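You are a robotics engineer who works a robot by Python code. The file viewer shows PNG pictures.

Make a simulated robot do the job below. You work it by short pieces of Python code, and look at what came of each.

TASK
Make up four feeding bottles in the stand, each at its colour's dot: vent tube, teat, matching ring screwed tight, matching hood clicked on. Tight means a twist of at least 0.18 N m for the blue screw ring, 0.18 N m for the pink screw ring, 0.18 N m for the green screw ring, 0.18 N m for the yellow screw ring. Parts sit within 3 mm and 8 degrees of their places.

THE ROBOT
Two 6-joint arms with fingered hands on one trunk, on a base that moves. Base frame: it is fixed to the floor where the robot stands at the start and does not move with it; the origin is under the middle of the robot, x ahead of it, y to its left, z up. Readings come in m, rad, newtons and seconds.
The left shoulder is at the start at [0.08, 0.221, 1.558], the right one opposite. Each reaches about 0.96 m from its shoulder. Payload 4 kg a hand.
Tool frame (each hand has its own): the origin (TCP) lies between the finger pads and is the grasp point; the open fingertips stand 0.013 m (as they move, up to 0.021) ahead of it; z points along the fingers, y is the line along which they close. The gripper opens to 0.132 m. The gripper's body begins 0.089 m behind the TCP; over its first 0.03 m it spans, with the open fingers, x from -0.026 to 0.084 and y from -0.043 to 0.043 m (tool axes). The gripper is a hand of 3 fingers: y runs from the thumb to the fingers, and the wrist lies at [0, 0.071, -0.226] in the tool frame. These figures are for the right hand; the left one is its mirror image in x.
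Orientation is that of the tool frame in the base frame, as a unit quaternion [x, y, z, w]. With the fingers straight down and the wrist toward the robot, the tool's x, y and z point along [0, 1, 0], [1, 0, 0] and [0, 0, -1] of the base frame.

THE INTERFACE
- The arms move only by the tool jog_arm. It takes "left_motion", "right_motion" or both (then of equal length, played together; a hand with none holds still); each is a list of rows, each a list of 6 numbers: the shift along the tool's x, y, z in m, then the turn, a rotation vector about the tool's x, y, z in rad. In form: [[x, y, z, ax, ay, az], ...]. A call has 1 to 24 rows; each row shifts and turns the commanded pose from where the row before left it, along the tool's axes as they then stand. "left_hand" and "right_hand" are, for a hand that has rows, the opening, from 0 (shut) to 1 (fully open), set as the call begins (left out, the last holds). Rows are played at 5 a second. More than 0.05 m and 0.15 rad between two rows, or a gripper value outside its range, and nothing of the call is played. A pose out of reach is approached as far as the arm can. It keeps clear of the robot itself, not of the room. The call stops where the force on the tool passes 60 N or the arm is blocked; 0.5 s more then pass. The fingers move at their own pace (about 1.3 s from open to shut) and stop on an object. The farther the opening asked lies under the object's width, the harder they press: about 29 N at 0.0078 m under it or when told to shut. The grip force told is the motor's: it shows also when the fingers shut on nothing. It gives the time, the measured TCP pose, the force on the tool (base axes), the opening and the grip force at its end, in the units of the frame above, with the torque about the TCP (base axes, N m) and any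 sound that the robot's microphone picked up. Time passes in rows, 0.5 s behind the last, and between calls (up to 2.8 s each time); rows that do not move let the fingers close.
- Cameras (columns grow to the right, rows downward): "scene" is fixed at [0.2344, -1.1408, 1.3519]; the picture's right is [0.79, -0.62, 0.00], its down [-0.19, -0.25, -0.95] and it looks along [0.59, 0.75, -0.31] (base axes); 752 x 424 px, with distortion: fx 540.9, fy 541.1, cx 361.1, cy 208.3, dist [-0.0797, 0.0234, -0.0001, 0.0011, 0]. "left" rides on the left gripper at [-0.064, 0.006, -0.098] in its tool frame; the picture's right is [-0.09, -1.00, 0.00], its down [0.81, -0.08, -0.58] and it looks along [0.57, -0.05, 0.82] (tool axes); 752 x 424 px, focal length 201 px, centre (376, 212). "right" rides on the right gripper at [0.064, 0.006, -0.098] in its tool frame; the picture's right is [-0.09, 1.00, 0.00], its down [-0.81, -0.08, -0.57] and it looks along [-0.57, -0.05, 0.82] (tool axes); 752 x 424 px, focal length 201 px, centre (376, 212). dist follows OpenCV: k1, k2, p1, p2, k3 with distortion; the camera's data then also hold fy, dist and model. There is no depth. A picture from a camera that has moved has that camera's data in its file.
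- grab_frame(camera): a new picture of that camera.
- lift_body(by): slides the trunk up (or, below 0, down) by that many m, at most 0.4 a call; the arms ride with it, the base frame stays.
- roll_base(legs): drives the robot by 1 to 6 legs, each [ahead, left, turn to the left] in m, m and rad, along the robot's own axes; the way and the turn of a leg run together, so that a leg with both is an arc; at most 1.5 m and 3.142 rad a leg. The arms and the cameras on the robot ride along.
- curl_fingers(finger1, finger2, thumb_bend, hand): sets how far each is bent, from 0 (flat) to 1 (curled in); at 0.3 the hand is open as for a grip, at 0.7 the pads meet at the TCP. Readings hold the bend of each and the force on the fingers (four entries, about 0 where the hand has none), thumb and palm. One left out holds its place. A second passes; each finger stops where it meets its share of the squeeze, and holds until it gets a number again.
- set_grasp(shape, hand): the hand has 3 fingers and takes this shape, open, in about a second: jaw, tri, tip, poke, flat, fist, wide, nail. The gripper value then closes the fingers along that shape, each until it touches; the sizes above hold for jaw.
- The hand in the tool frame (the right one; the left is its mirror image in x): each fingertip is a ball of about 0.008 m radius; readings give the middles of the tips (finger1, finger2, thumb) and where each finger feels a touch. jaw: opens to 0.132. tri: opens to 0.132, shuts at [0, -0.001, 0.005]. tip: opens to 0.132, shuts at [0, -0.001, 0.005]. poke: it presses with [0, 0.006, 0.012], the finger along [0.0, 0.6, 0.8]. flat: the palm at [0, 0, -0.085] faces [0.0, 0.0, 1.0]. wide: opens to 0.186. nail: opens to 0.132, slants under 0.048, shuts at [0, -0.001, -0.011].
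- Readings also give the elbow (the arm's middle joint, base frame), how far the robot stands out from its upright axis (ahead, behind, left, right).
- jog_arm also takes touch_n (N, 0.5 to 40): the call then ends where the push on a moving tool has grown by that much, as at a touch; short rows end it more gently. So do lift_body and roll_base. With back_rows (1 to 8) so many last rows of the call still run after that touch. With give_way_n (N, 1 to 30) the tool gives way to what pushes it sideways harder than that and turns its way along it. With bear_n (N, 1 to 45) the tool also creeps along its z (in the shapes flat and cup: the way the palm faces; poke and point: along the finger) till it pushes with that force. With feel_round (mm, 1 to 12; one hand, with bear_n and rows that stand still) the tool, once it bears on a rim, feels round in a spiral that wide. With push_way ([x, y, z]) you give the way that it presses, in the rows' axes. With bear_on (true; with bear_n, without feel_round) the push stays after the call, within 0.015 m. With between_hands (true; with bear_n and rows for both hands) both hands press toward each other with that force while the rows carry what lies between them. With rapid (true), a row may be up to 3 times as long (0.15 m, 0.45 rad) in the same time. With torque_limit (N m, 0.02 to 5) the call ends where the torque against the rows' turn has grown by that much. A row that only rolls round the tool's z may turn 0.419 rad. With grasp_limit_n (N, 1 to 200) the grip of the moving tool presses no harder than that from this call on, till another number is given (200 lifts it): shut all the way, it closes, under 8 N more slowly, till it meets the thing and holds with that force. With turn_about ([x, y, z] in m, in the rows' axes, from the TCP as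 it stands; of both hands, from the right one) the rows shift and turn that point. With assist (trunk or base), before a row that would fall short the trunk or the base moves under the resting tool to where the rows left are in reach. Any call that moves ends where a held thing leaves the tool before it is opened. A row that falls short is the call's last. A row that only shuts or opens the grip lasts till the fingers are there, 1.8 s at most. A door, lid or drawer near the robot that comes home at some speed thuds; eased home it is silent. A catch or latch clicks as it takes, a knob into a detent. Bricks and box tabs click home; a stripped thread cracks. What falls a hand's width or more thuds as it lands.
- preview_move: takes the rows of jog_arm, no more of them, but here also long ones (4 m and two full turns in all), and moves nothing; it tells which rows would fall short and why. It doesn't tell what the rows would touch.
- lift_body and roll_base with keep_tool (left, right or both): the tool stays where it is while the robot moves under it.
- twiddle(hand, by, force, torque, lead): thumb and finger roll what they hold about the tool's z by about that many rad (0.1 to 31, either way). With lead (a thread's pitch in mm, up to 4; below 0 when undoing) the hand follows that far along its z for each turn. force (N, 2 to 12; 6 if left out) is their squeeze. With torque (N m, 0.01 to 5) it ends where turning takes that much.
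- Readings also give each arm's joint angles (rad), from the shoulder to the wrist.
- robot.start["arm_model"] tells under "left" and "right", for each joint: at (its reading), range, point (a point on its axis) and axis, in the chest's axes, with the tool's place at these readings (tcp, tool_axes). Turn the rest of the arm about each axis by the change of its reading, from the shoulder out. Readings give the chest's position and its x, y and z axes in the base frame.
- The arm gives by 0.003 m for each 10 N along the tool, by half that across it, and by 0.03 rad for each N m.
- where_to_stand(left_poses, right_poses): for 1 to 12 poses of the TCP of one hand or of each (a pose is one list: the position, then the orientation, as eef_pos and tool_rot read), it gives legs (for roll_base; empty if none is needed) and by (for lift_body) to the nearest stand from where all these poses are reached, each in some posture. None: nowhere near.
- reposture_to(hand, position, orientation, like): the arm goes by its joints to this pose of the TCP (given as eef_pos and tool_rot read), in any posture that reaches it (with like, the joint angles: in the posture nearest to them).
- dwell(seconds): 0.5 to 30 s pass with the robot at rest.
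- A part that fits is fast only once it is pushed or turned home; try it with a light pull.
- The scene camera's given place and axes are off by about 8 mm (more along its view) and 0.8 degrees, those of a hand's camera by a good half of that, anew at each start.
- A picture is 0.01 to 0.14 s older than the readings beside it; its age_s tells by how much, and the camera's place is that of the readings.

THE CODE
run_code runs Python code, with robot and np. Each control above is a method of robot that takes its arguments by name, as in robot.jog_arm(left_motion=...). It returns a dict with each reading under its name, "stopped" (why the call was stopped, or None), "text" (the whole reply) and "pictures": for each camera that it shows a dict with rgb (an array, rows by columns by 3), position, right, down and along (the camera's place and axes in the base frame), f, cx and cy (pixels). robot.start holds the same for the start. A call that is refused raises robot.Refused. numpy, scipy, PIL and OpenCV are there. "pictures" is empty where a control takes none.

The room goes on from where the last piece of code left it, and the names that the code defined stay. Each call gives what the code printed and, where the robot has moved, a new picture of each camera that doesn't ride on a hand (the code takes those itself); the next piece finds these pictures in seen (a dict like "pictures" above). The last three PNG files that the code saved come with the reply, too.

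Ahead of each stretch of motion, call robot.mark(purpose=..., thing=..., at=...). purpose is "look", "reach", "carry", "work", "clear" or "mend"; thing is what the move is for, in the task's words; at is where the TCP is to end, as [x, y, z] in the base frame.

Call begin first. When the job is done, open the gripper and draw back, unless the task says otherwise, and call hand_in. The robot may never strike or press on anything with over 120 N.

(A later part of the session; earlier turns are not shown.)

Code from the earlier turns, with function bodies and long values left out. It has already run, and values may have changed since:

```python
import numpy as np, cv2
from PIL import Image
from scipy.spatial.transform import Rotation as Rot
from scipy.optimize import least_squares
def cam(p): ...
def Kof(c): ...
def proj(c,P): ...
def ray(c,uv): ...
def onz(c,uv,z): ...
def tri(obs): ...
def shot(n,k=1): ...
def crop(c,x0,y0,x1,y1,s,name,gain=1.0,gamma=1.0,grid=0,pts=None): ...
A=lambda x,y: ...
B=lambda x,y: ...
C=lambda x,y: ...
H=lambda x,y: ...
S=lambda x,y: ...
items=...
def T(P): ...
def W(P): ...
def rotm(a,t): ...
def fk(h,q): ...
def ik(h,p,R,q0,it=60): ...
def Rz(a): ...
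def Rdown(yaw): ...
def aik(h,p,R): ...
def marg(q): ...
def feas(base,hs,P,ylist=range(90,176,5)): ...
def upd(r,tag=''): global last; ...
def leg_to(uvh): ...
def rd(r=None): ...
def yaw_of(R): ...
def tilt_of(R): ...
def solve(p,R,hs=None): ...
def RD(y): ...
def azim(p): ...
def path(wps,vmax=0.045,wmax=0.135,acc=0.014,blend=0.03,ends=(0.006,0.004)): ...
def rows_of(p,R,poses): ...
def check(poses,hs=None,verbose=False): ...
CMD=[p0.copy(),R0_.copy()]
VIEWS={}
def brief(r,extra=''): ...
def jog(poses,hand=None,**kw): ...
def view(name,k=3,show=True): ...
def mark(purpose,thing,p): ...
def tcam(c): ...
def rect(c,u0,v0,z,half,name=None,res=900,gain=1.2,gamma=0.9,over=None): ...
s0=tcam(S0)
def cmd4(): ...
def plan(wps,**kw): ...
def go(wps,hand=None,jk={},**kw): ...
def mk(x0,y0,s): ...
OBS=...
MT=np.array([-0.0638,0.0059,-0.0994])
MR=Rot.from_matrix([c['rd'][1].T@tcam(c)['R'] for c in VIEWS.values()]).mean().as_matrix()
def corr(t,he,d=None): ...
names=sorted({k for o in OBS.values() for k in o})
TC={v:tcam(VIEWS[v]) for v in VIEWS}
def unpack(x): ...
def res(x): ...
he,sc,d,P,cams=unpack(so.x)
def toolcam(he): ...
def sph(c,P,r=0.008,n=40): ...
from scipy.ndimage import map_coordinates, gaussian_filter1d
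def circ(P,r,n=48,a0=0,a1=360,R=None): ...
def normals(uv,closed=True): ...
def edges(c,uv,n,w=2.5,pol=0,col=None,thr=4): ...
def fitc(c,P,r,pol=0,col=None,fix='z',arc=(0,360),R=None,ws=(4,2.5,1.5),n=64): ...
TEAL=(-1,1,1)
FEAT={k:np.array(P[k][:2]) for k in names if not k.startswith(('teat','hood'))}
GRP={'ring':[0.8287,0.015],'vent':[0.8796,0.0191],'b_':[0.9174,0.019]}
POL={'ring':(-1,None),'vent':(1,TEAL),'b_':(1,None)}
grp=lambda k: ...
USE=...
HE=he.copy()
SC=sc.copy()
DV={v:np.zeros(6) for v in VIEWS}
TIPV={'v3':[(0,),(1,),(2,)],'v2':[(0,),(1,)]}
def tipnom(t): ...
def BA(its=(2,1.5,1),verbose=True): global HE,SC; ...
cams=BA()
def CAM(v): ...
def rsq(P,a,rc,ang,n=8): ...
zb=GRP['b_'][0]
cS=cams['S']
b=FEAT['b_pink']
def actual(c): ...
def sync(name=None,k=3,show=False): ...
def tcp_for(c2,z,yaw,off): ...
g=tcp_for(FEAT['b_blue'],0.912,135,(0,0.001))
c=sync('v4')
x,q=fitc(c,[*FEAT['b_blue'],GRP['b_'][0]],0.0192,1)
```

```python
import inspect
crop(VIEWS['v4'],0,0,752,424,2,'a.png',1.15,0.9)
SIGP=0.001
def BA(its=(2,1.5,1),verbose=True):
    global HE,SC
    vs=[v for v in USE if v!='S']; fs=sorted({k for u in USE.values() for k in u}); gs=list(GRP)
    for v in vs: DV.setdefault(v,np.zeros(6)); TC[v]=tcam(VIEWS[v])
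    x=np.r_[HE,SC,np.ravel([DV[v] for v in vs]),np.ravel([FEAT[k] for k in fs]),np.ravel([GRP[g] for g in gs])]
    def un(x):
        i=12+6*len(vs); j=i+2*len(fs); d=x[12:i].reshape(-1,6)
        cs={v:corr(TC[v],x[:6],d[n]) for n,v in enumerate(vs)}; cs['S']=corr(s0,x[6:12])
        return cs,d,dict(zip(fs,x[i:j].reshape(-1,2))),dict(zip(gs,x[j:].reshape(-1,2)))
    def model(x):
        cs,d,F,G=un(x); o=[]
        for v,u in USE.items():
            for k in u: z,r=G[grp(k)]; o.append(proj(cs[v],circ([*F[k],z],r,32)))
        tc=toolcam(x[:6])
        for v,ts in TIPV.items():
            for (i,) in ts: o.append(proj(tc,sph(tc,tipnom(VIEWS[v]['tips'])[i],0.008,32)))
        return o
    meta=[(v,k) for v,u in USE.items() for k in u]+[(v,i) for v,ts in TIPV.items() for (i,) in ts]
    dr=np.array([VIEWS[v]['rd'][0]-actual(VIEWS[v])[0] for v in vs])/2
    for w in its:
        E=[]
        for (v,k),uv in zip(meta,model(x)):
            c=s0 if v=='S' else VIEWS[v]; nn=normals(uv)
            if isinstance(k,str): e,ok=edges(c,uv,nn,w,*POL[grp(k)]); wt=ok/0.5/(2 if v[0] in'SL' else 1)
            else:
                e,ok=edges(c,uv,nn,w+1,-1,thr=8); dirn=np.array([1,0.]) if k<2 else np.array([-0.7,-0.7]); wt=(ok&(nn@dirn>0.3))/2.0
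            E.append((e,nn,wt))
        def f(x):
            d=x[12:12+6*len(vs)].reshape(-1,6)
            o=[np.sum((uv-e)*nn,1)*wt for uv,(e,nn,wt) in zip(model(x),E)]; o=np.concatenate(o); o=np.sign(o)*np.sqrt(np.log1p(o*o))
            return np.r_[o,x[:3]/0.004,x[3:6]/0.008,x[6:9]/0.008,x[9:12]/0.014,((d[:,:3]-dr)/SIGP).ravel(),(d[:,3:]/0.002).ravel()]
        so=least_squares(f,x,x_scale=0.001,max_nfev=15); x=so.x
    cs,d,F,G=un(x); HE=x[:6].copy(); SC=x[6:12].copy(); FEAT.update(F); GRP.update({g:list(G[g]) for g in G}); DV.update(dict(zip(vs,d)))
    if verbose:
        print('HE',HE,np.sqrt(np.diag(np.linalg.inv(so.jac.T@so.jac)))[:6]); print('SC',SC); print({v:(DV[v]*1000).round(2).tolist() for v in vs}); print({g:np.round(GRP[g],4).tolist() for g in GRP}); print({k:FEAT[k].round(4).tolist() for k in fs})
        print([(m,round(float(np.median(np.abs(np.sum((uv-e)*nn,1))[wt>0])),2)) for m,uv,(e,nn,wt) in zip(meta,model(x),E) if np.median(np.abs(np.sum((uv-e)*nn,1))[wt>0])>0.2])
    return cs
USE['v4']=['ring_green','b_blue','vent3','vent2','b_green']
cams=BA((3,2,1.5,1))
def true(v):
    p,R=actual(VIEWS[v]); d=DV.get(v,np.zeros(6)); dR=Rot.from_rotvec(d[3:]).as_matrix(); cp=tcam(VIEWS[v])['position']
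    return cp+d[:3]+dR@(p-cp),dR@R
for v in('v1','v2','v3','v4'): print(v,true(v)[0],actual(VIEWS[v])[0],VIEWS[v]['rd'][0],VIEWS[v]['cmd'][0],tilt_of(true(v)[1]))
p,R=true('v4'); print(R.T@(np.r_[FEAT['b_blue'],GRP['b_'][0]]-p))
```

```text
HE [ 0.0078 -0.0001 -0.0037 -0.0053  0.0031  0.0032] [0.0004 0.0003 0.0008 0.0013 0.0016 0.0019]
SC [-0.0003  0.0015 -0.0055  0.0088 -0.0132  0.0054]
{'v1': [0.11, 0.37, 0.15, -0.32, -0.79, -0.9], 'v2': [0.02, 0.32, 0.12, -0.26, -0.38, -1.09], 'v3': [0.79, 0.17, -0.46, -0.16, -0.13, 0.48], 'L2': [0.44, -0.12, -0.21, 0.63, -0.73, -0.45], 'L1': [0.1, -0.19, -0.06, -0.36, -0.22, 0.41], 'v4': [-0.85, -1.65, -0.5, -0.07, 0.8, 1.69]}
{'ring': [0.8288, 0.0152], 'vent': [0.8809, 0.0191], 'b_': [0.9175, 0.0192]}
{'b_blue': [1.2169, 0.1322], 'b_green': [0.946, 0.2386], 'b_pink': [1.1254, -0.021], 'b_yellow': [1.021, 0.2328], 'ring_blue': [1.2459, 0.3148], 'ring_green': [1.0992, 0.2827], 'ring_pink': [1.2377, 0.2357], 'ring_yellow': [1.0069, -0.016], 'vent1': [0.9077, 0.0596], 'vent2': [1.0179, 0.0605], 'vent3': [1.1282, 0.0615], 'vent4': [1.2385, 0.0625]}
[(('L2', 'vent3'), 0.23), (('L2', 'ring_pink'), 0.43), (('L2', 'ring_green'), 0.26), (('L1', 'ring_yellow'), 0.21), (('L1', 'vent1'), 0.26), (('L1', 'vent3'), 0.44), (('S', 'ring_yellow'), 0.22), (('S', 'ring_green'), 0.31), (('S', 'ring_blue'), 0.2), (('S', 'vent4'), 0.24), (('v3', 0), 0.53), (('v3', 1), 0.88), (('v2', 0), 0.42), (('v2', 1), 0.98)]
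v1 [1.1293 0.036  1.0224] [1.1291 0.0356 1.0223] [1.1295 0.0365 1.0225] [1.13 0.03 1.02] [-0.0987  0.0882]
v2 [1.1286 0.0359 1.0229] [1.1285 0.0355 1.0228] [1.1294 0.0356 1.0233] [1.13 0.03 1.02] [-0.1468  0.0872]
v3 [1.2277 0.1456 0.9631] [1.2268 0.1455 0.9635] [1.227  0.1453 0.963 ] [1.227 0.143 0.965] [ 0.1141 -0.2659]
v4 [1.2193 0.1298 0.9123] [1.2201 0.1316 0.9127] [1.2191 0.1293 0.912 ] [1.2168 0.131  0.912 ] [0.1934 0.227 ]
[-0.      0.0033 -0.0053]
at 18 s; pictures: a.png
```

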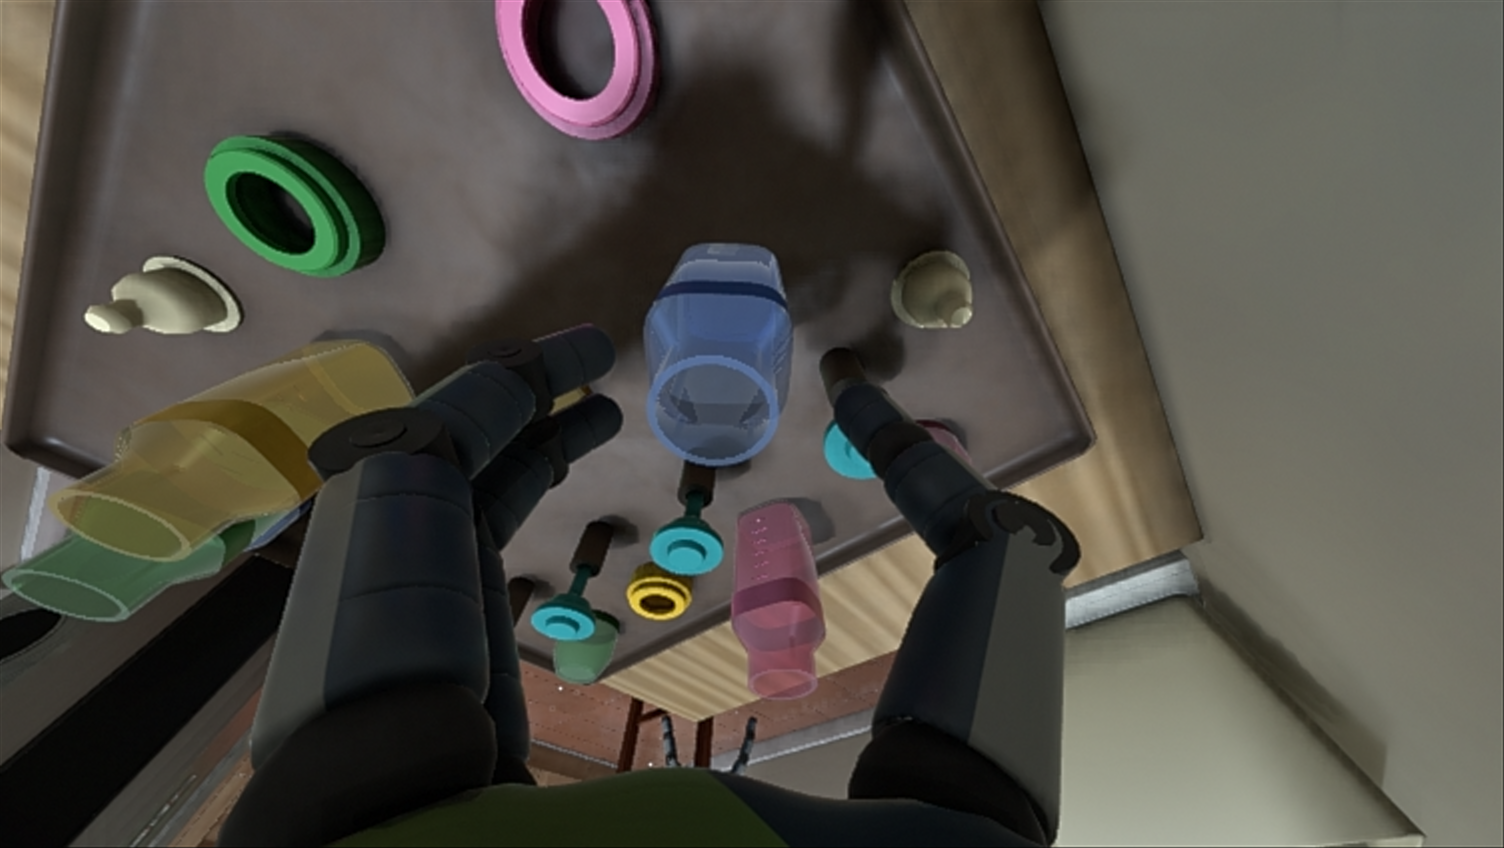

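```python
def sync(name=None,k=3,show=False):
    name=name or 'w%d'%len(VIEWS); c=view(name,k,show); p,R=actual(c); p2,R2=c['rd']
    dR=Rot.from_matrix(R2@R.T).as_rotvec()/2; Rm=Rot.from_rotvec(dR).as_matrix()@R; pm=(p+p2)/2
    DV[name]=np.r_[pm+Rm@MT-tcam(c)['position'],dR]
    print(name,'pose',pm,round(yaw_of(Rm),2),tilt_of(Rm).round(2),'dcmd',((pm-CMD[0])*1000).round(1))
    CMD[0],CMD[1]=pm,Rm; return CAM(name)
def intool(P): return CMD[1].T@(np.array(P[:3])-CMD[0])
CMD[0],CMD[1]=true('v4')
p=CMD[0]+CMD[1]@np.array([0,0.0022,0])
r=jog([(p,CMD[1]),(p,CMD[1])],hand=0.0,grasp_limit_n=15)
print(r['left_fingertips'],r['left_finger forces'],{k:v for k,v in r.items() if 'touch' in k})
c=sync('v5'); x,q=fitc(c,[*FEAT['b_blue'],GRP['b_'][0]],0.0192,1); print(x,q,'in tool',intool(x))
crop(c,250,90,520,300,5,'a.png',1.4,0.85,pts=proj(c,circ(x[:3],x[3])))
```

```text
t=19.4 p=[1.2163 0.13   0.912 ] yaw=134.8 tilt=[0.12 0.23] dcmd=[-1.4 -1.4 -0.3] F=[0.3 0.1 0.1] M=[-0.03  0.01  0.03] w=0.0428 g=0.1 chestz=1.3568 stop=None 
   | left joints allow a turn about the tool's z of: [1.222, -0.349]
[[-0.0117, 0.0303, 0.0056], [0.0121, 0.0305, 0.0057], [0.0003, -0.0299, 0.0041]] [0.1, 0.0, 0.1, 0.1, 0.1, 0.0] {}
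v5 pose [1.217  0.13   0.9122] 134.88 [0.13 0.22] dcmd [-0.7 -1.4 -0.1]
[1.2171 0.1312 0.9175 0.0193] (0.16, 52) in tool [-0.0009  0.0008 -0.0054]
at 20 s; pictures: scene, a.png
```

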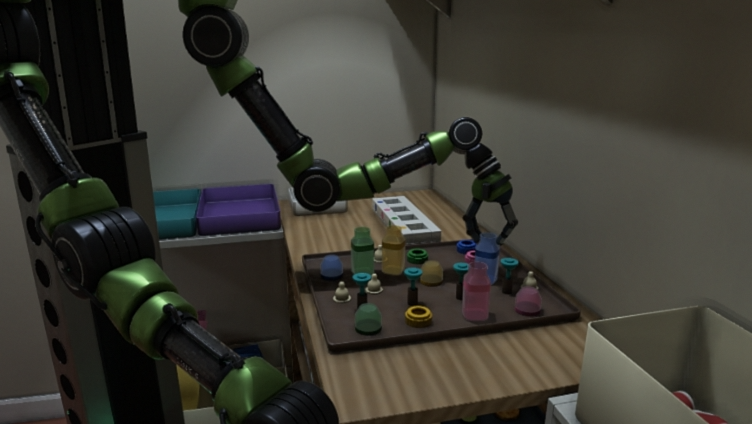

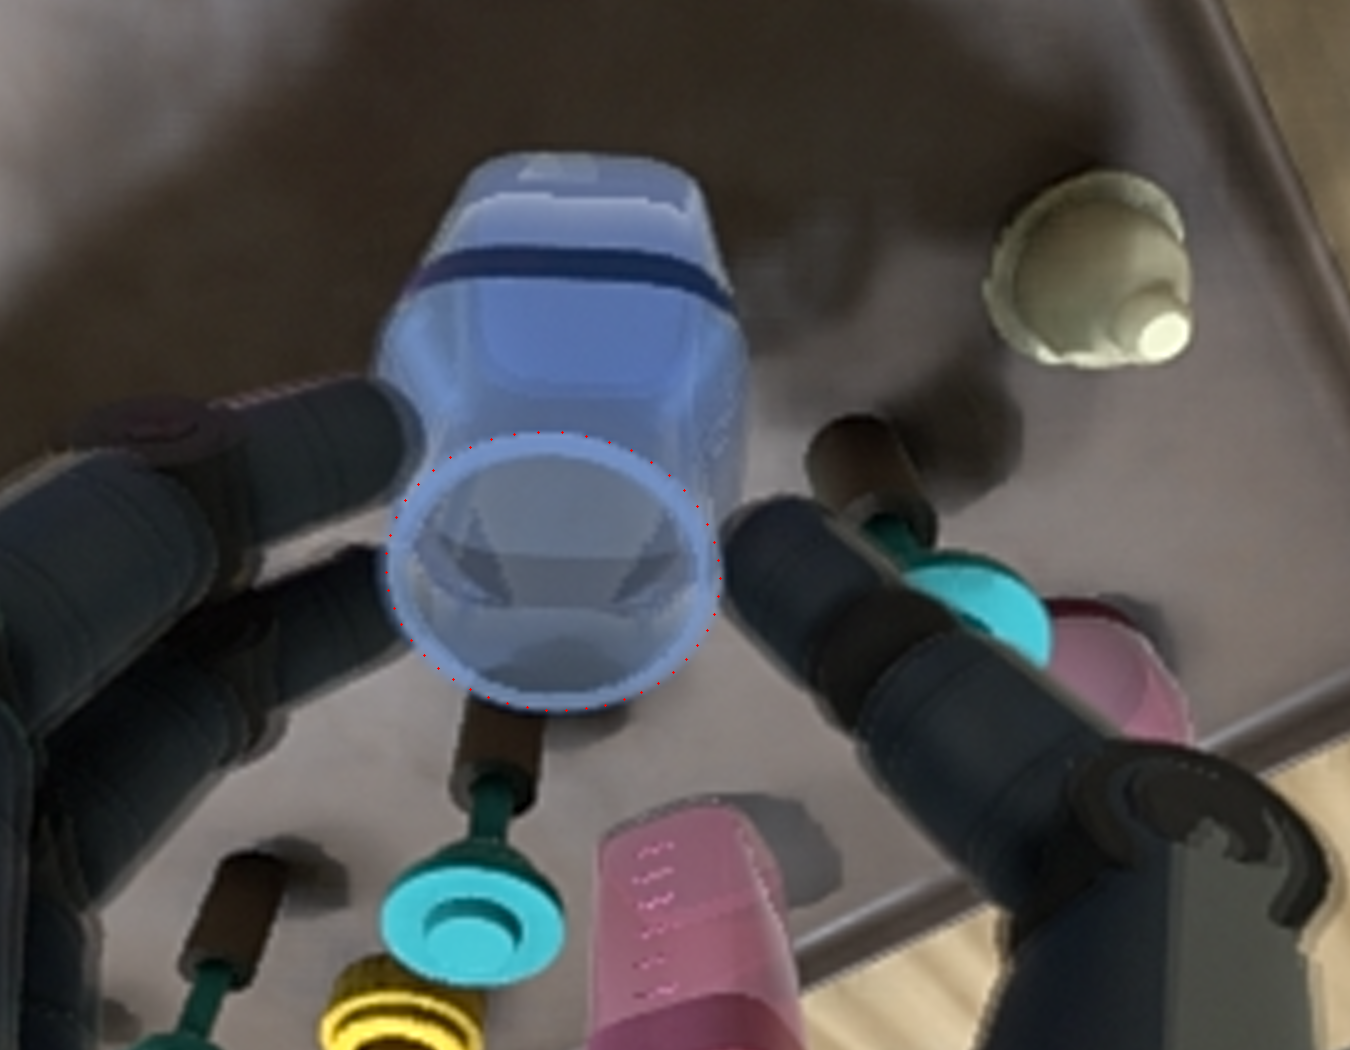

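```python
r=upd(robot.dwell(seconds=0.5)); brief(r); print(r['text'])
c=sync('v6'); x,q=fitc(c,[*FEAT['b_blue'],GRP['b_'][0]],0.0192,1); print(x,q,'in tool',intool(x))
crop(c,250,90,520,300,5,'a.png',1.4,0.85,pts=proj(c,circ(x[:3],x[3])))
```

```text
t=20.3 p=[1.2165 0.13   0.9119] yaw=134.8 tilt=[0.12 0.23] dcmd=[-0.6 -0.1 -0.3] F=[-0.6  0.1  1. ] M=[ 0.01 -0.02  0.01] w=0.0311 g=14.9 chestz=1.3568 stop=None 
time_s: 20.3
left_eef_pos: [1.1539, -0.4064, 0.9119]
left_tool_rot: [-0.168, 0.986, 0.001, 0.002]
left_wrist_force: [-0.5, 0.3, 1.0]
left_mean force: [0.1, -0.19, 0.4]
left_wrist_torque: [0.0, -0.02, 0.01]
left_grip_width: 0.0311
left_grip_force: 14.9
left_shape: jaw
left_bend: [0.61, 0.61, 0.6]
left_finger forces: [5.3, 5.1, 0.0, 0.1, 10.1, 0.0]
left_fingertips: [[-0.0115, 0.0232, 0.0048], [0.0127, 0.022, 0.0049], [-0.0001, -0.0243, 0.0026]]
left_touch: [[-0.0088, 0.0176, 0.0048], [0.0098, 0.0171, 0.0053], [-0.0003, -0.0173, 0.0047]]
left_joint angles: [0.675, 0.449, 0.0, 1.539, 0.396, -1.405, 2.553]
left_elbow: [0.8603, -0.1551, 1.0378]
right_eef_pos: [0.4265, -0.6721, 0.7425]
right_tool_rot: [0.988, 0.151, 0.0, -0.001]
right_wrist_force: [0.7, -0.2, 0.0]
right_mean force: [-0.34, -0.15, 0.13]
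right_wrist_torque: [0.01, 0.02, 0.0]
right_grip_width: 0.1319
right_grip_force: 0.0
right_shape: jaw
right_bend: [0.3, 0.3, 0.3]
right_finger forces: [0.0, 0.1, 0.0, 0.0, 0.0, 0.1]
right_fingertips: [[0.0114, 0.0743, 0.0053], [-0.0116, 0.0749, 0.0047], [0.0003, -0.0749, 0.0039]]
right_joint angles: [0.0, 0.681, 0.0, 0.644, 0.0, -2.023, 0.0]
right_elbow: [0.3487, -0.4294, 1.0869]
trunk travel left (down, up): [-0.61, 0.23]
robot x, y, heading: [0.4603, -0.033, -1.267]
stands out: [0.726, 0.29, 0.642, 0.291]
chest position: [0.4613, -0.0376, 1.3568]
chest axes: [[0.2988, -0.9543, -0.0032], [0.9543, 0.2988, -0.0009], [0.0018, -0.0028, 1.0]]
v6 pose [1.2172 0.1299 0.912 ] 134.88 [0.13 0.22] dcmd [ 0.2 -0.1 -0.1]
[1.2175 0.1308 0.9175 0.0195] (0.13, 59) in tool [-0.0009  0.0004 -0.0055]
at 20 s; pictures: scene, a.png
```

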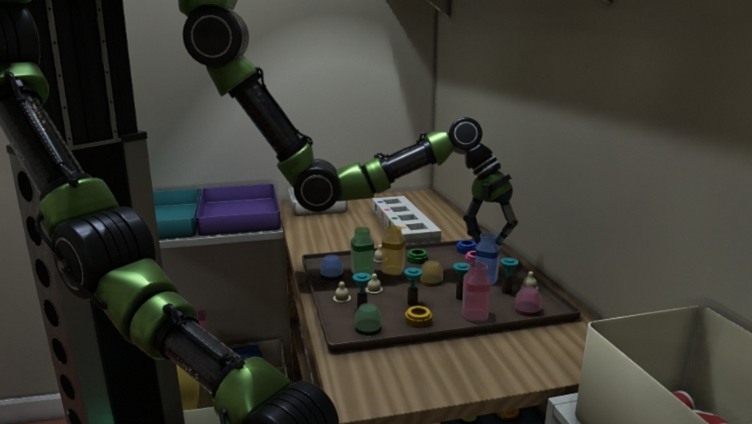

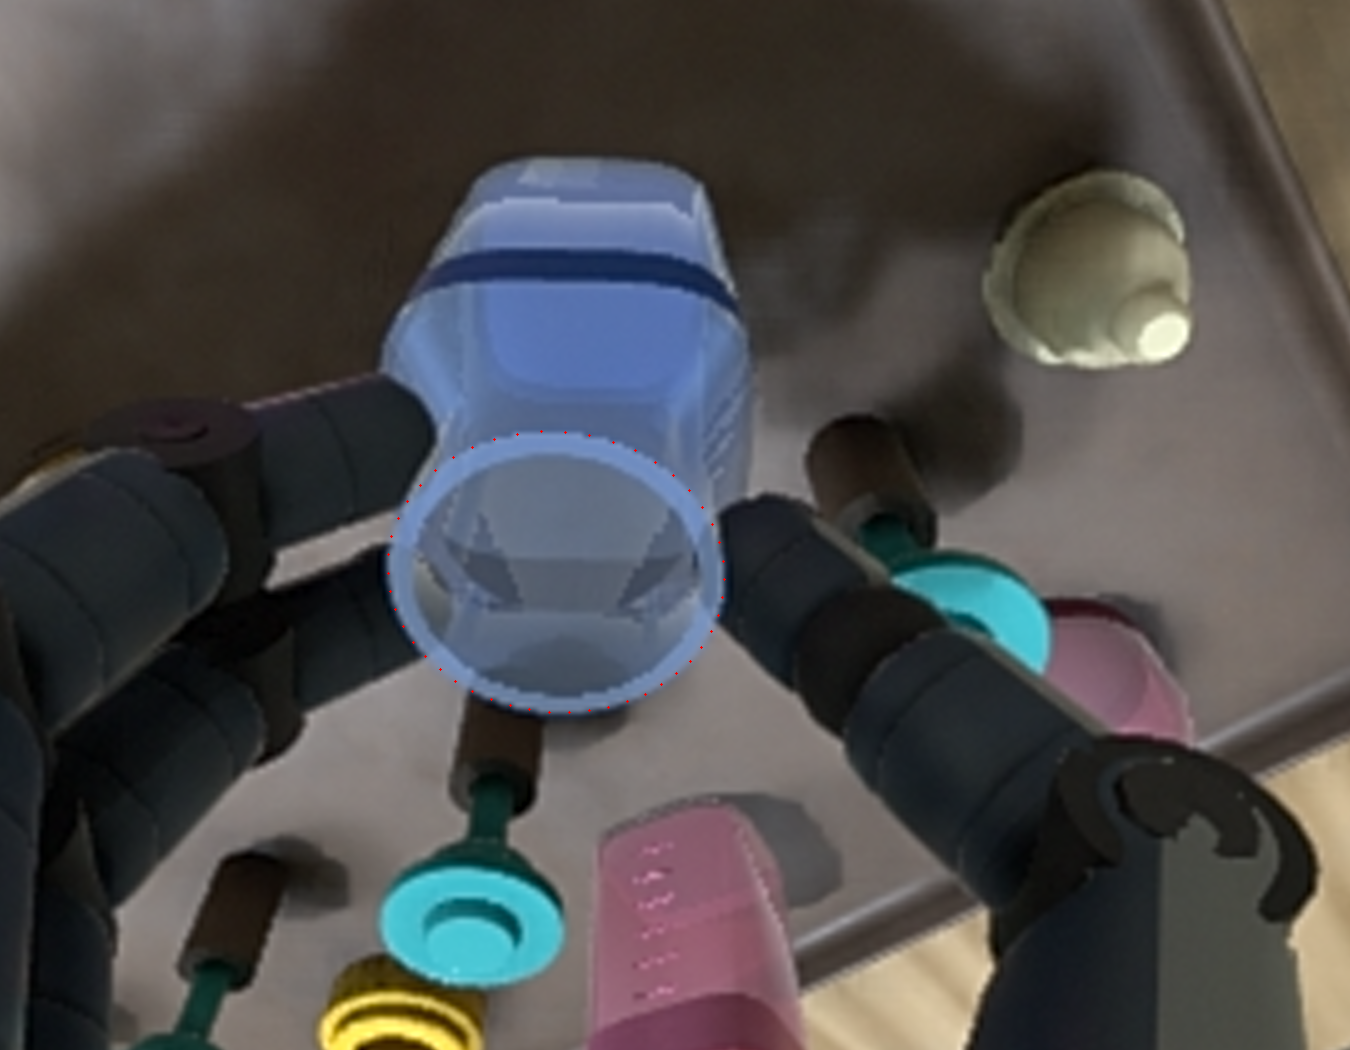

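```python
cS=corr(s0,SC)
# stand: right near corner top and bottom give its height
zt=0.800
for z0 in(0.796,0.800,0.804):
    b=onz(cS,C(1085,742),z0); zz=np.linspace(0.82,0.85,301); e=[np.linalg.norm(proj(cS,[b[0],b[1],z])[0][1]-C(1090,603)[1]) for z in zz]; print(z0,b,zz[np.argmin(e)])
print('front near corner',*tri([(CAM('v3'),H(97,42)),(CAM('v2'),H(90,48))]),*tri([(CAM('v3'),H(198,56)),(CAM('v2'),H(177,58))]))
print('table corner',*tri([(CAM('v2'),H(858,579)),(CAM('L1'),H(750,444)),(CAM('L2'),H(794,226)),(CAM('v3'),H(707,683))]))
for k in('s_blue','s_pink','s_green','s_yellow','st_fl','st_fr','st_nr'): print(k,onz(cS,items[k][0],0.835))
Image.fromarray(rect(cS,1.145,0.575,0.835,0.2,res=1000,gain=1.1)).save('a.png')
def bottle_angle(c,ctr,zm,a0,col,show=None):
    """fit the top and bottom edge of the dark band on the faces turned to the camera"""
    out=[]
    view_dir=c['position'][:2]-np.array(ctr[:2])
    best=None
    for k in range(4):
        a=np.radians(a0+90*k); nrm=np.array([np.cos(a),np.sin(a)]); d=nrm@view_dir
        if best is None or d>best[0]: best=(d,a0+90*k)
    for dz,pol in((0.033,-1),(0.048,1)):
        a=best[1]; h=0.024
        for w in(3,2,1.5):
            ar=np.radians(a); nrm=np.array([np.cos(ar),np.sin(ar),0]); tg=np.array([-np.sin(ar),np.cos(ar),0]); s=np.linspace(-0.013,0.013,21)
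            X=np.array([ctr[0],ctr[1],zm-dz])+h*nrm+s[:,None]*tg; uv=proj(c,X); n=proj(c,X+[0,0,0.001])-uv
            t=uv[-1]-uv[0]; nn=np.array([t[1],-t[0]]); nn/=np.linalg.norm(nn); nn*=np.sign(nn@n.mean(0)); nn=np.tile(nn,(21,1))
            e,ok=edges(c,uv,nn,w,pol,col,thr=1.5); Q=onz(c,e,zm-dz)-np.array([ctr[0],ctr[1],zm-dz]); xs=(Q@tg)[ok]; ys=(Q@nrm)[ok]
            so=least_squares(lambda p:(p[0]+p[1]*xs+p[2]*xs*xs-ys)*1000,[h,0,0],loss='cauchy',f_scale=0.15,x_scale=[0.001,0.05,3])
            a-=np.degrees(np.arctan(so.x[1])); h=so.x[0]
        out.append((round(((a+45)%90)-45,1),round(h,4),round(float(np.median(np.abs(so.fun))),2),int(ok.sum())))
    return out
print(bottle_angle(CAM('v6'),x,0.9175,-40,None),bottle_angle(CAM('v4'),FEAT['b_blue'],0.9175,-40,None),bottle_angle(CAM('v3'),FEAT['b_blue'],0.9175,-40,None))
Image.fromarray(np.hstack([rect(CAM('v6'),*x[:2],z,0.045,res=750,gain=1.6) for z in(0.9175-0.033,0.805)])).save('b.png')
```

```text
0.796 [1.2095 0.4123 0.796 ] 0.8308
0.8 [1.2059 0.4026 0.8   ] 0.8345
0.804 [1.2022 0.393  0.804 ] 0.8382999999999999
front near corner [1.0912 0.3869 0.8389] [array([-1.5, -0.3]), array([ 1., -0.])] [1.0921 0.3862 0.8014] [array([0.4, 0.1]), array([-0.3,  0. ])]
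table corner [ 0.7946 -0.276   0.7991] [array([0.2, 0.4]), array([-0.8, -0.1]), array([-2. ,  0.1]), array([-1.4, -0.3])]
s_blue [1.145  0.7065 0.835 ]
s_pink [1.148  0.6209 0.835 ]
s_green [1.1492 0.5365 0.835 ]
s_yellow [1.1502 0.4508 0.835 ]
st_fl [1.091 0.754 0.835]
st_fr [1.2019 0.7544 0.835 ]
st_nr [1.2053 0.4014 0.835 ]
[(np.float64(-40.5), np.float64(0.025), 0.08, 21), (np.float64(-41.1), np.float64(0.025), 0.04, 21)] [(np.float64(-42.1), np.float64(0.0252), 0.04, 21), (np.float64(-41.4), np.float64(0.0251), 0.1, 21)] [(np.float64(-40.6), np.float64(0.025), 0.03, 21), (np.float64(-40.6), np.float64(0.0248), 0.03, 21)]
at 20 s; pictures: a.png, b.png
```

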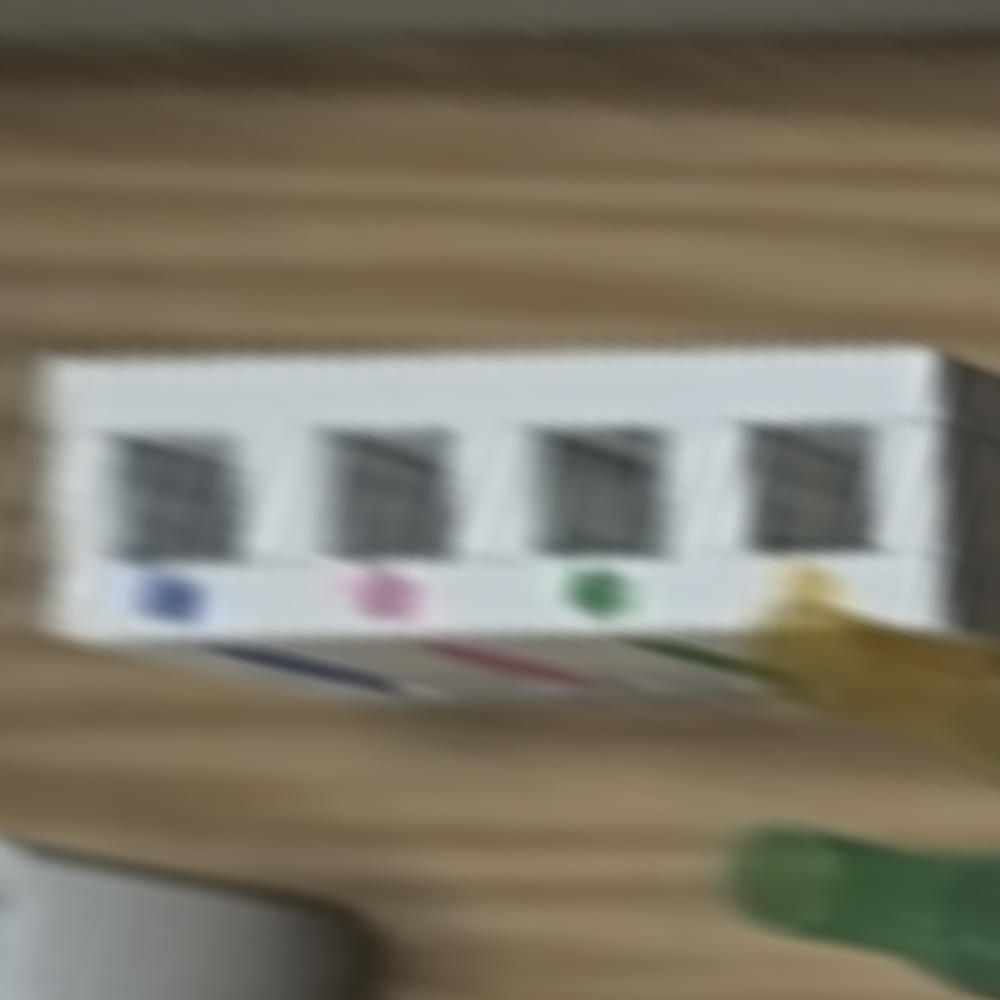

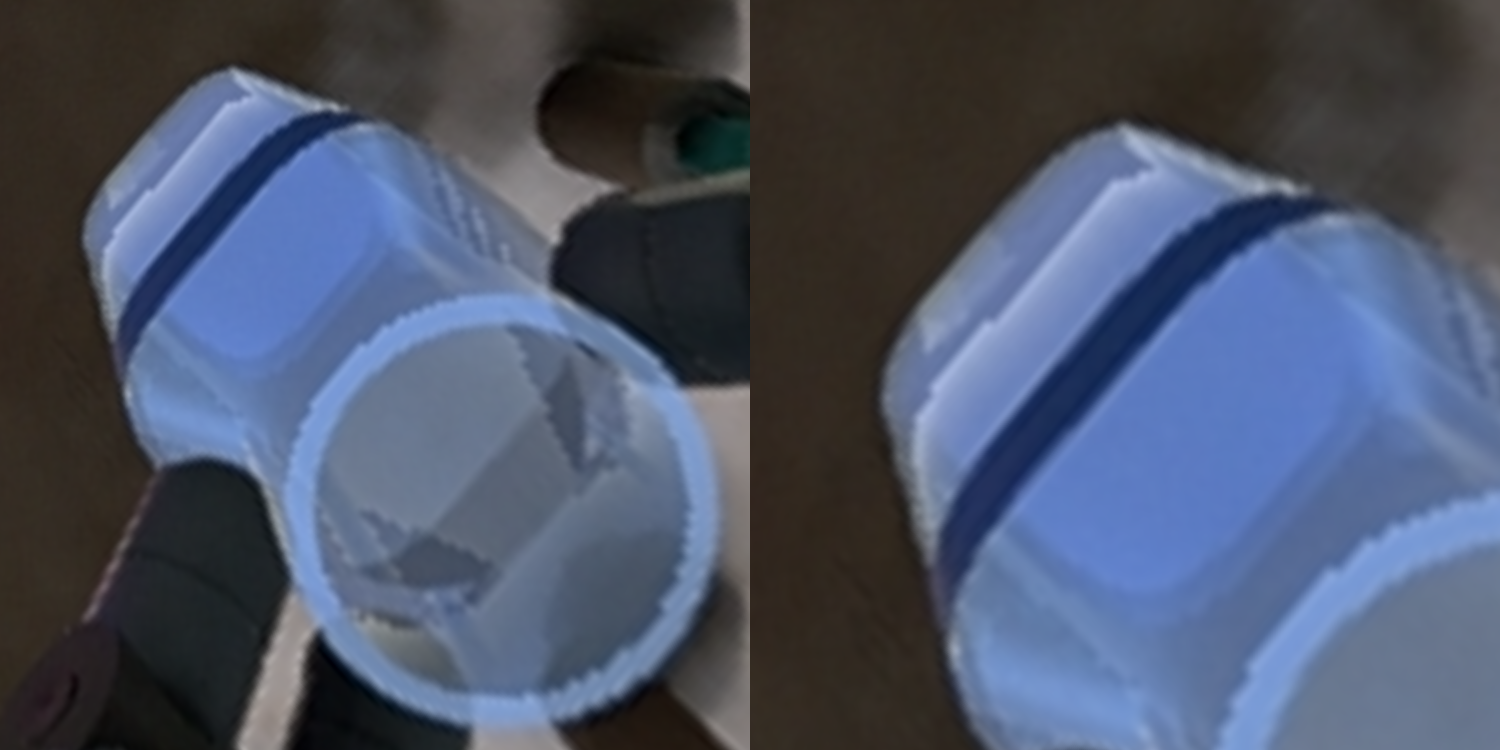

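```python
p=CMD[0]
mark('carry','blue bottle to the stand at the blue dot',(1.142,0.694,0.912))
r=go([(p[0],p[1],0.972,135),(1.142,0.694,0.972,177)],blend=0.04)
c=sync('v7',show='a.png'); crop(c,250,40,520,300,4,'b.png',1.0,1.0)
Image.fromarray(rect(c,1.145,0.62,0.839,0.15,res=1000,gain=1.0,gamma=1)).save('c.png')
```

```text
{'margin': np.float64(0.247), 'forearm_low': np.float64(1.035), 'dq': np.float64(0.09), 'n': 17}
t=24.2 p=[1.1387 0.6957 0.9725] yaw=177.3 tilt=[-0.29 -0.22] dcmd=[-3.3  1.7  0.5] F=[ 0.4 -0.  -0.5] M=[ 0.01 -0.03  0.  ] w=0.0315 g=15.4 chestz=1.3576 stop=None 
   | left joints allow a turn about the tool's z of: [1.396, -0.524]
v7 pose [1.1384 0.695  0.9726] 177.35 [-0.25 -0.21] dcmd [-3.6  1.   0.6]
at 24 s; pictures: scene, a.png, b.png, c.png
```

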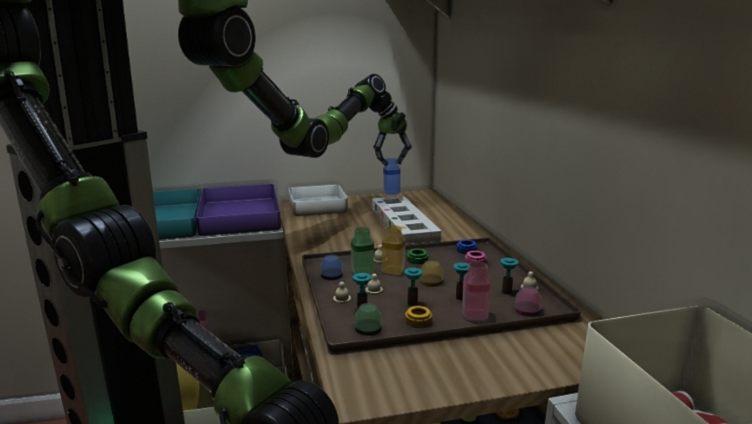

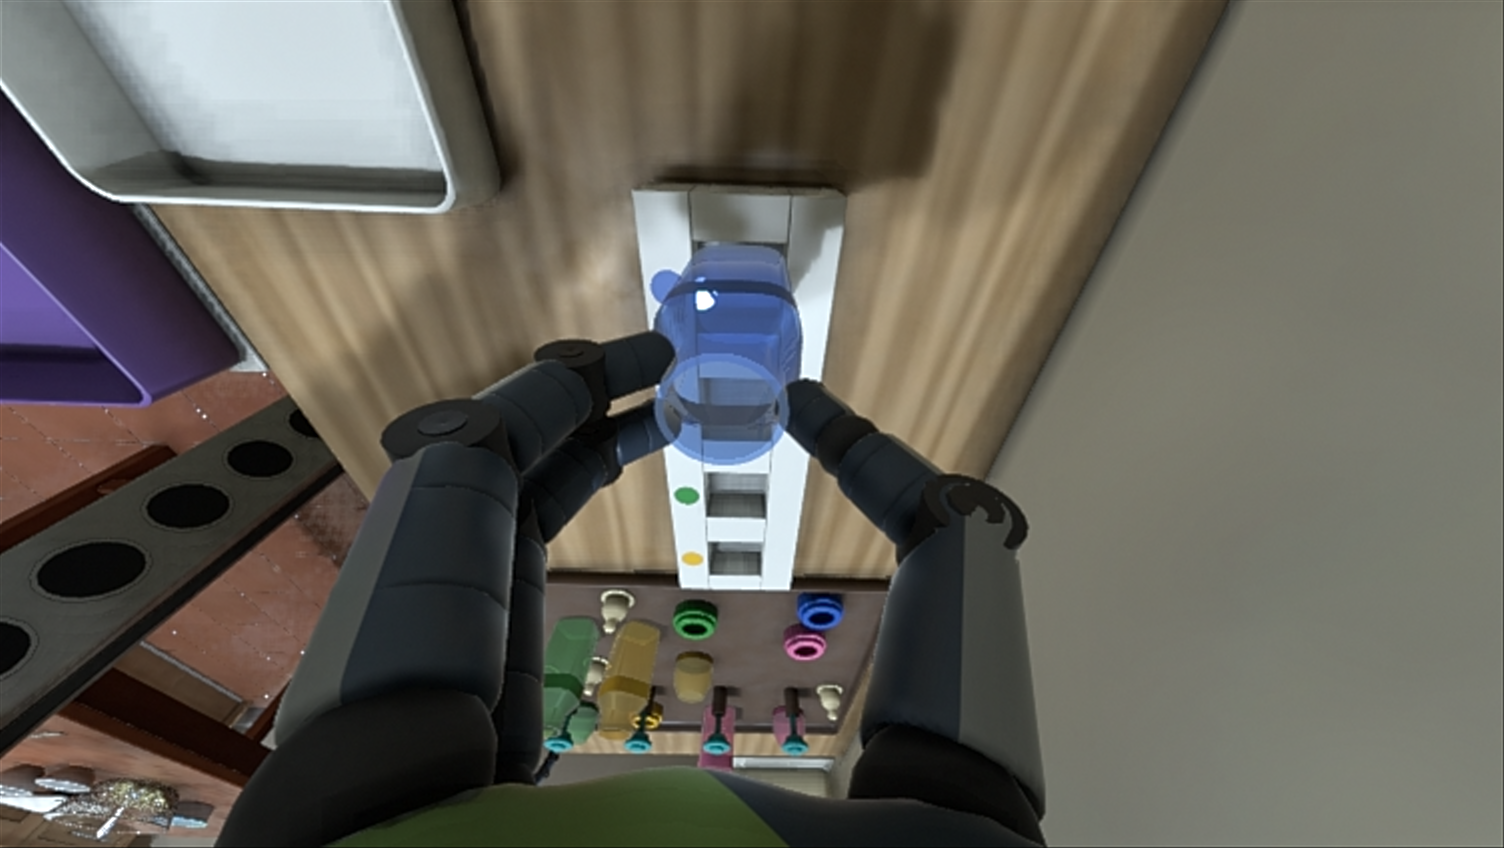

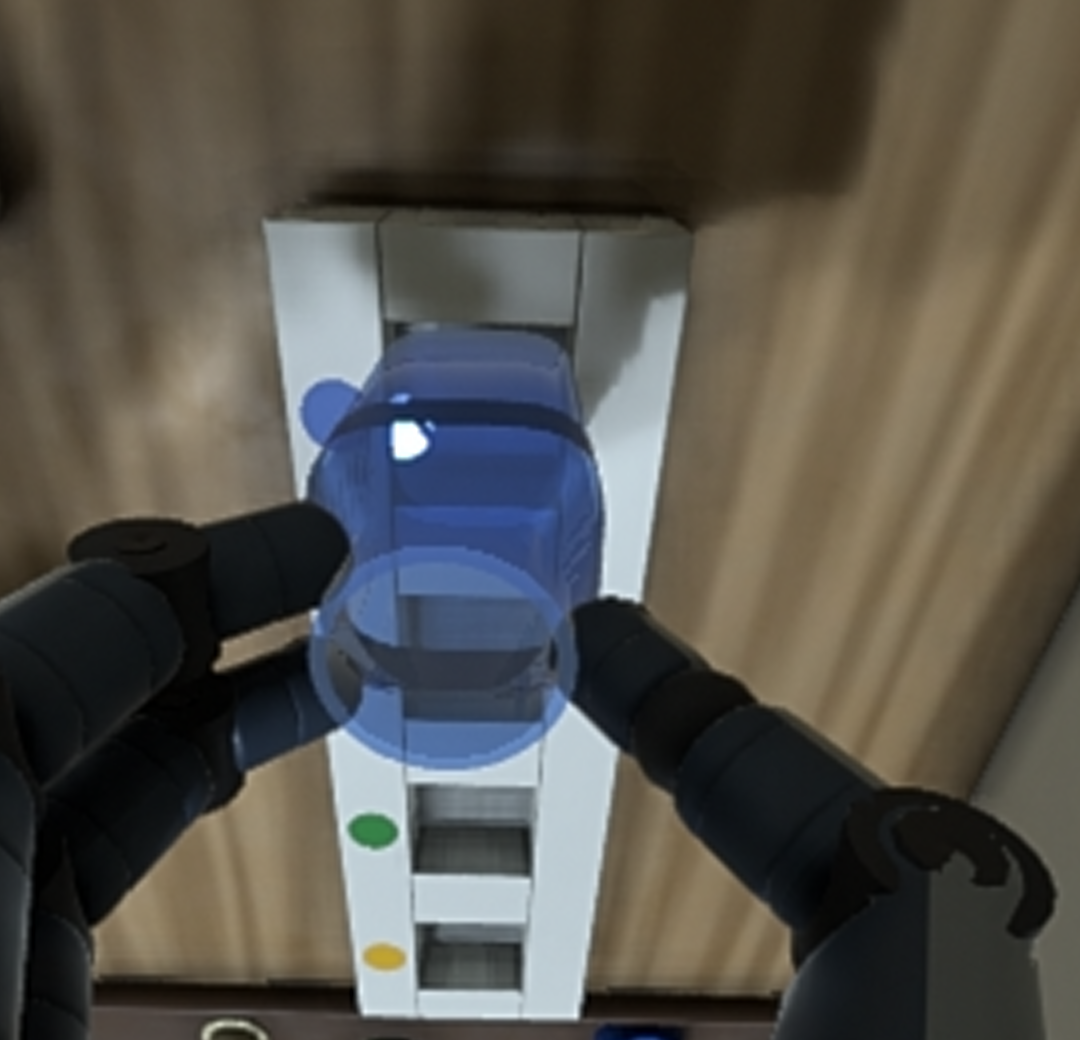

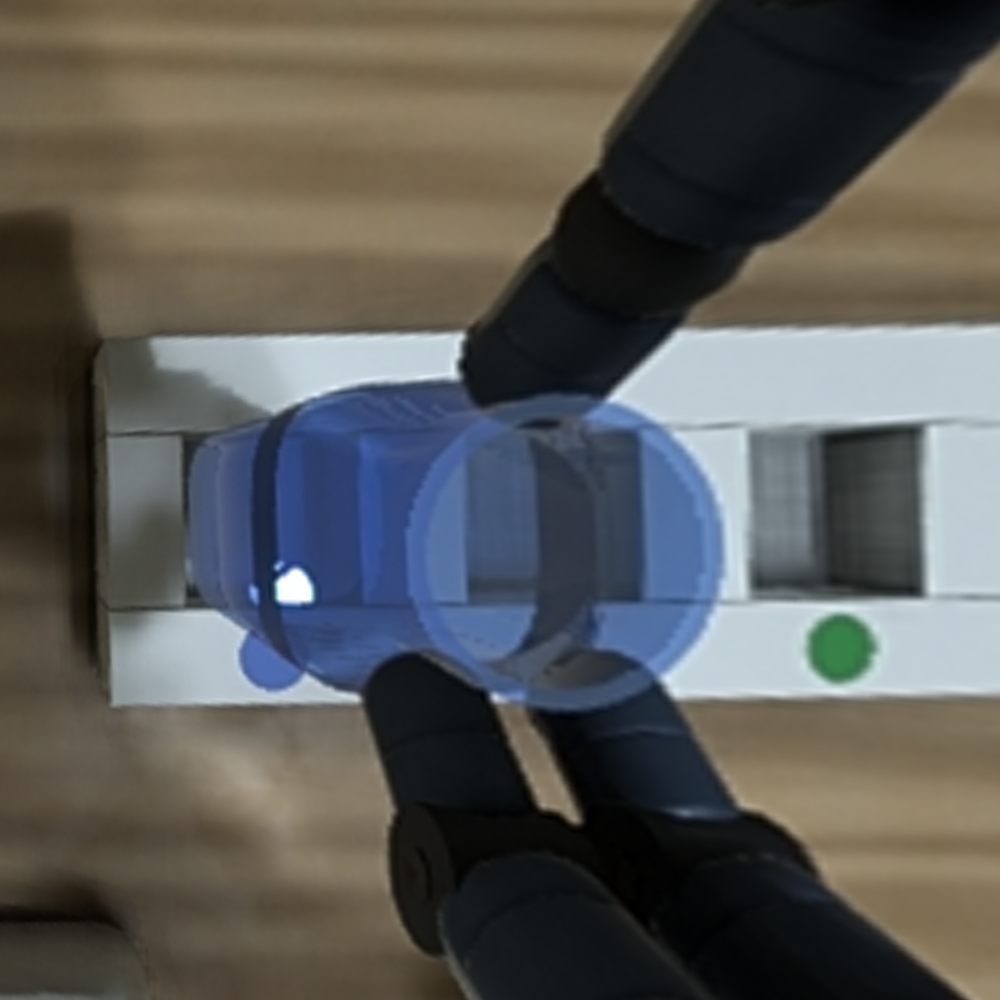

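```python
def fitmodel(obs,model,x0,free,ws=(3,2,1.5,1),prior=None,fs=0.3):
    """obs: list of cams; model(x,i,c)-> list of (points3d, inward ref3d or None, pol, col)"""
    x=np.array(x0,float)
    for w in ws:
        E=[]
        for i,c in enumerate(obs):
            for X,Xin,pol,col in model(x,i,c):
                uv=proj(c,X); d=np.gradient(uv,axis=0); n=np.stack([d[:,1],-d[:,0]],1); n/=np.linalg.norm(n,axis=1)[:,None]+1e-9
                n*=np.sign(np.sum(np.sum(n*(uv-proj(c,Xin)),1)))
                e,ok=edges(c,uv,n,w,pol,col,thr=2); E.append((e,n,ok))
        def f(y):
            xx=x.copy(); xx[free]=y; o=[];k=0
            for i,c in enumerate(obs):
                for X,*_ in model(xx,i,c):
                    e,n,ok=E[k]; k+=1; o.append(np.sum((proj(c,X)-e)*n,1)[ok])
            if prior: o.append(prior(xx))
            return np.concatenate(o)
        so=least_squares(f,x[free],loss='cauchy',f_scale=fs*max(1,w/1.5),x_scale='jac'); x[free]=so.x
    return x,(round(float(np.median(np.abs(so.fun))),2),int(np.sum(np.abs(so.fun)<0.5)),len(so.fun))
def seg(a,b,n=12): return np.linspace(np.array(a,float),np.array(b,float),n)
COL=['blue','pink','green','yellow']
def stand_lines(x,socks,outer=True):
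    u,v,z,ang,hw,pitch,W2,E2=x; R=Rz(np.radians(ang)); o=np.array([u,v,z]); f=lambda P:np.array(P)@R.T+o; L=[]
    for k,sides in socks:
        y=-k*pitch; ci=f([[0,y,0]]); s=hw-0.004
        for sd in sides:
            P={'+v':seg((-s,y+hw,0),(s,y+hw,0)),'-v':seg((-s,y-hw,0),(s,y-hw,0)),'+u':seg((hw,y-s,0),(hw,y+s,0)),'-u':seg((-hw,y-s,0),(-hw,y+s,0))}[sd]
            L.append((f(P),ci,-1,None))
    if outer:
        ci=f([[0,-1.5*pitch,0]])
        for sg in(1,-1):
            L.append((f(seg((sg*W2,E2-0.004,0),(sg*W2,0.015,0),10)),ci,1,(-1,0,2))); L.append((f(seg((sg*W2,-0.14,0),(sg*W2,-3*pitch-E2+0.01,0),20)),ci,1,(-1,0,2)))
        L.append((f(seg((-W2+0.004,E2,0),(W2-0.004,E2,0))),ci,1,None))
    return L
c=CAM('v7'); AL=['+v','-v','+u','-u']
for z in(0.836,0.839,0.842):
    sx,q=fitmodel([c],lambda x,i,c:stand_lines(x,[(0,['+v','-v']),(1,AL),(2,AL),(3,AL)]),[1.1389,0.6884,z,1,0.026,0.085,0.056,0.05],[0,1,3,4,5,6,7]); print(sx,q)
    print('  near corner',np.array([sx[0],sx[1],z])+Rz(np.radians(sx[3]))@np.array([-sx[6],-3*sx[5]-sx[7],0]))
def foot_lines(x,c):
    u,v,z,ang,a,rc=x; cp=c['position']; o=np.array([u,v,z])
    k=max(range(4),key=lambda k:Rz(np.radians(ang+90*k))[:,0]@(cp-o)); R=Rz(np.radians(ang+90*k))
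    t=np.radians(np.linspace(10,65,7)); cor=np.stack([a-rc+rc*np.cos(t),a-rc+rc*np.sin(t),0*t],1)
    P=np.vstack([(cor*[1,-1,1])[::-1],seg((a,-(a-rc),0),(a,a-rc,0),14),cor])
    return [(P@R.T+o,[o],1,(-1,0,1.5))]
for v in('v3','v4'):
    cc=CAM(v); fx,q=fitmodel([cc],lambda x,i,c:foot_lines(x,c),[*FEAT['b_blue'],0.805,-41,0.0245,0.012],[3,4,5]); print(v,fx,q)
crop(cc,310,100,410,200,10,'b.png',1.4,0.9,pts=proj(cc,foot_lines(fx,cc)[0][0]))
zm=CMD[0][2]+0.0055
xm,q=fitc(c,[*CMD[0][:2],zm],0.0192,1,(-1,0,1)); print('mouth',xm,q,intool(xm))
f7,q=fitmodel([c],lambda x,i,c:foot_lines(x,c),[*xm[:2],zm-0.1125,1.5,fx[4],fx[5]],[0,1,3]); print('foot',f7,q,intool(f7))
print(bottle_angle(c,xm,zm,1,None))
crop(c,310,85,430,245,7,'a.png',1.2,0.9,pts=np.vstack([proj(c,foot_lines(f7,c)[0][0]),proj(c,circ(xm[:3],xm[3]))]))
```

```text
[1.139  0.6875 0.836  0.7647 0.0267 0.0857 0.056  0.0495] (0.16, 205, 222)
  near corner [1.0871 0.3801 0.836 ]
[1.139  0.6885 0.839  0.7696 0.0263 0.0847 0.0553 0.0489] (0.17, 208, 222)
  near corner [1.0878 0.3849 0.839 ]
[1.1391 0.6894 0.842  0.7727 0.026  0.0836 0.0546 0.0483] (0.17, 207, 222)
  near corner [1.0885 0.3897 0.842 ]
v3 [  1.2169   0.1322   0.805  -41.17     0.0246   0.0127] (0.11, 27, 28)
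v4 [  1.2169   0.1322   0.805  -41.9903   0.0248   0.0127] (0.19, 27, 28)
mouth [1.1377 0.6958 0.9781 0.0195] (0.1, 61) [-0.0008  0.0008 -0.0055]
foot [ 1.1396  0.6943  0.8656 -3.9737  0.0248  0.0127] (0.23, 22, 26) [ 0.0002 -0.0016  0.107 ]
[(np.float64(2.5), np.float64(0.0248), 0.04, 21), (np.float64(2.7), np.float64(0.0247), 0.03, 21)]
at 24 s; pictures: b.png, a.png
```

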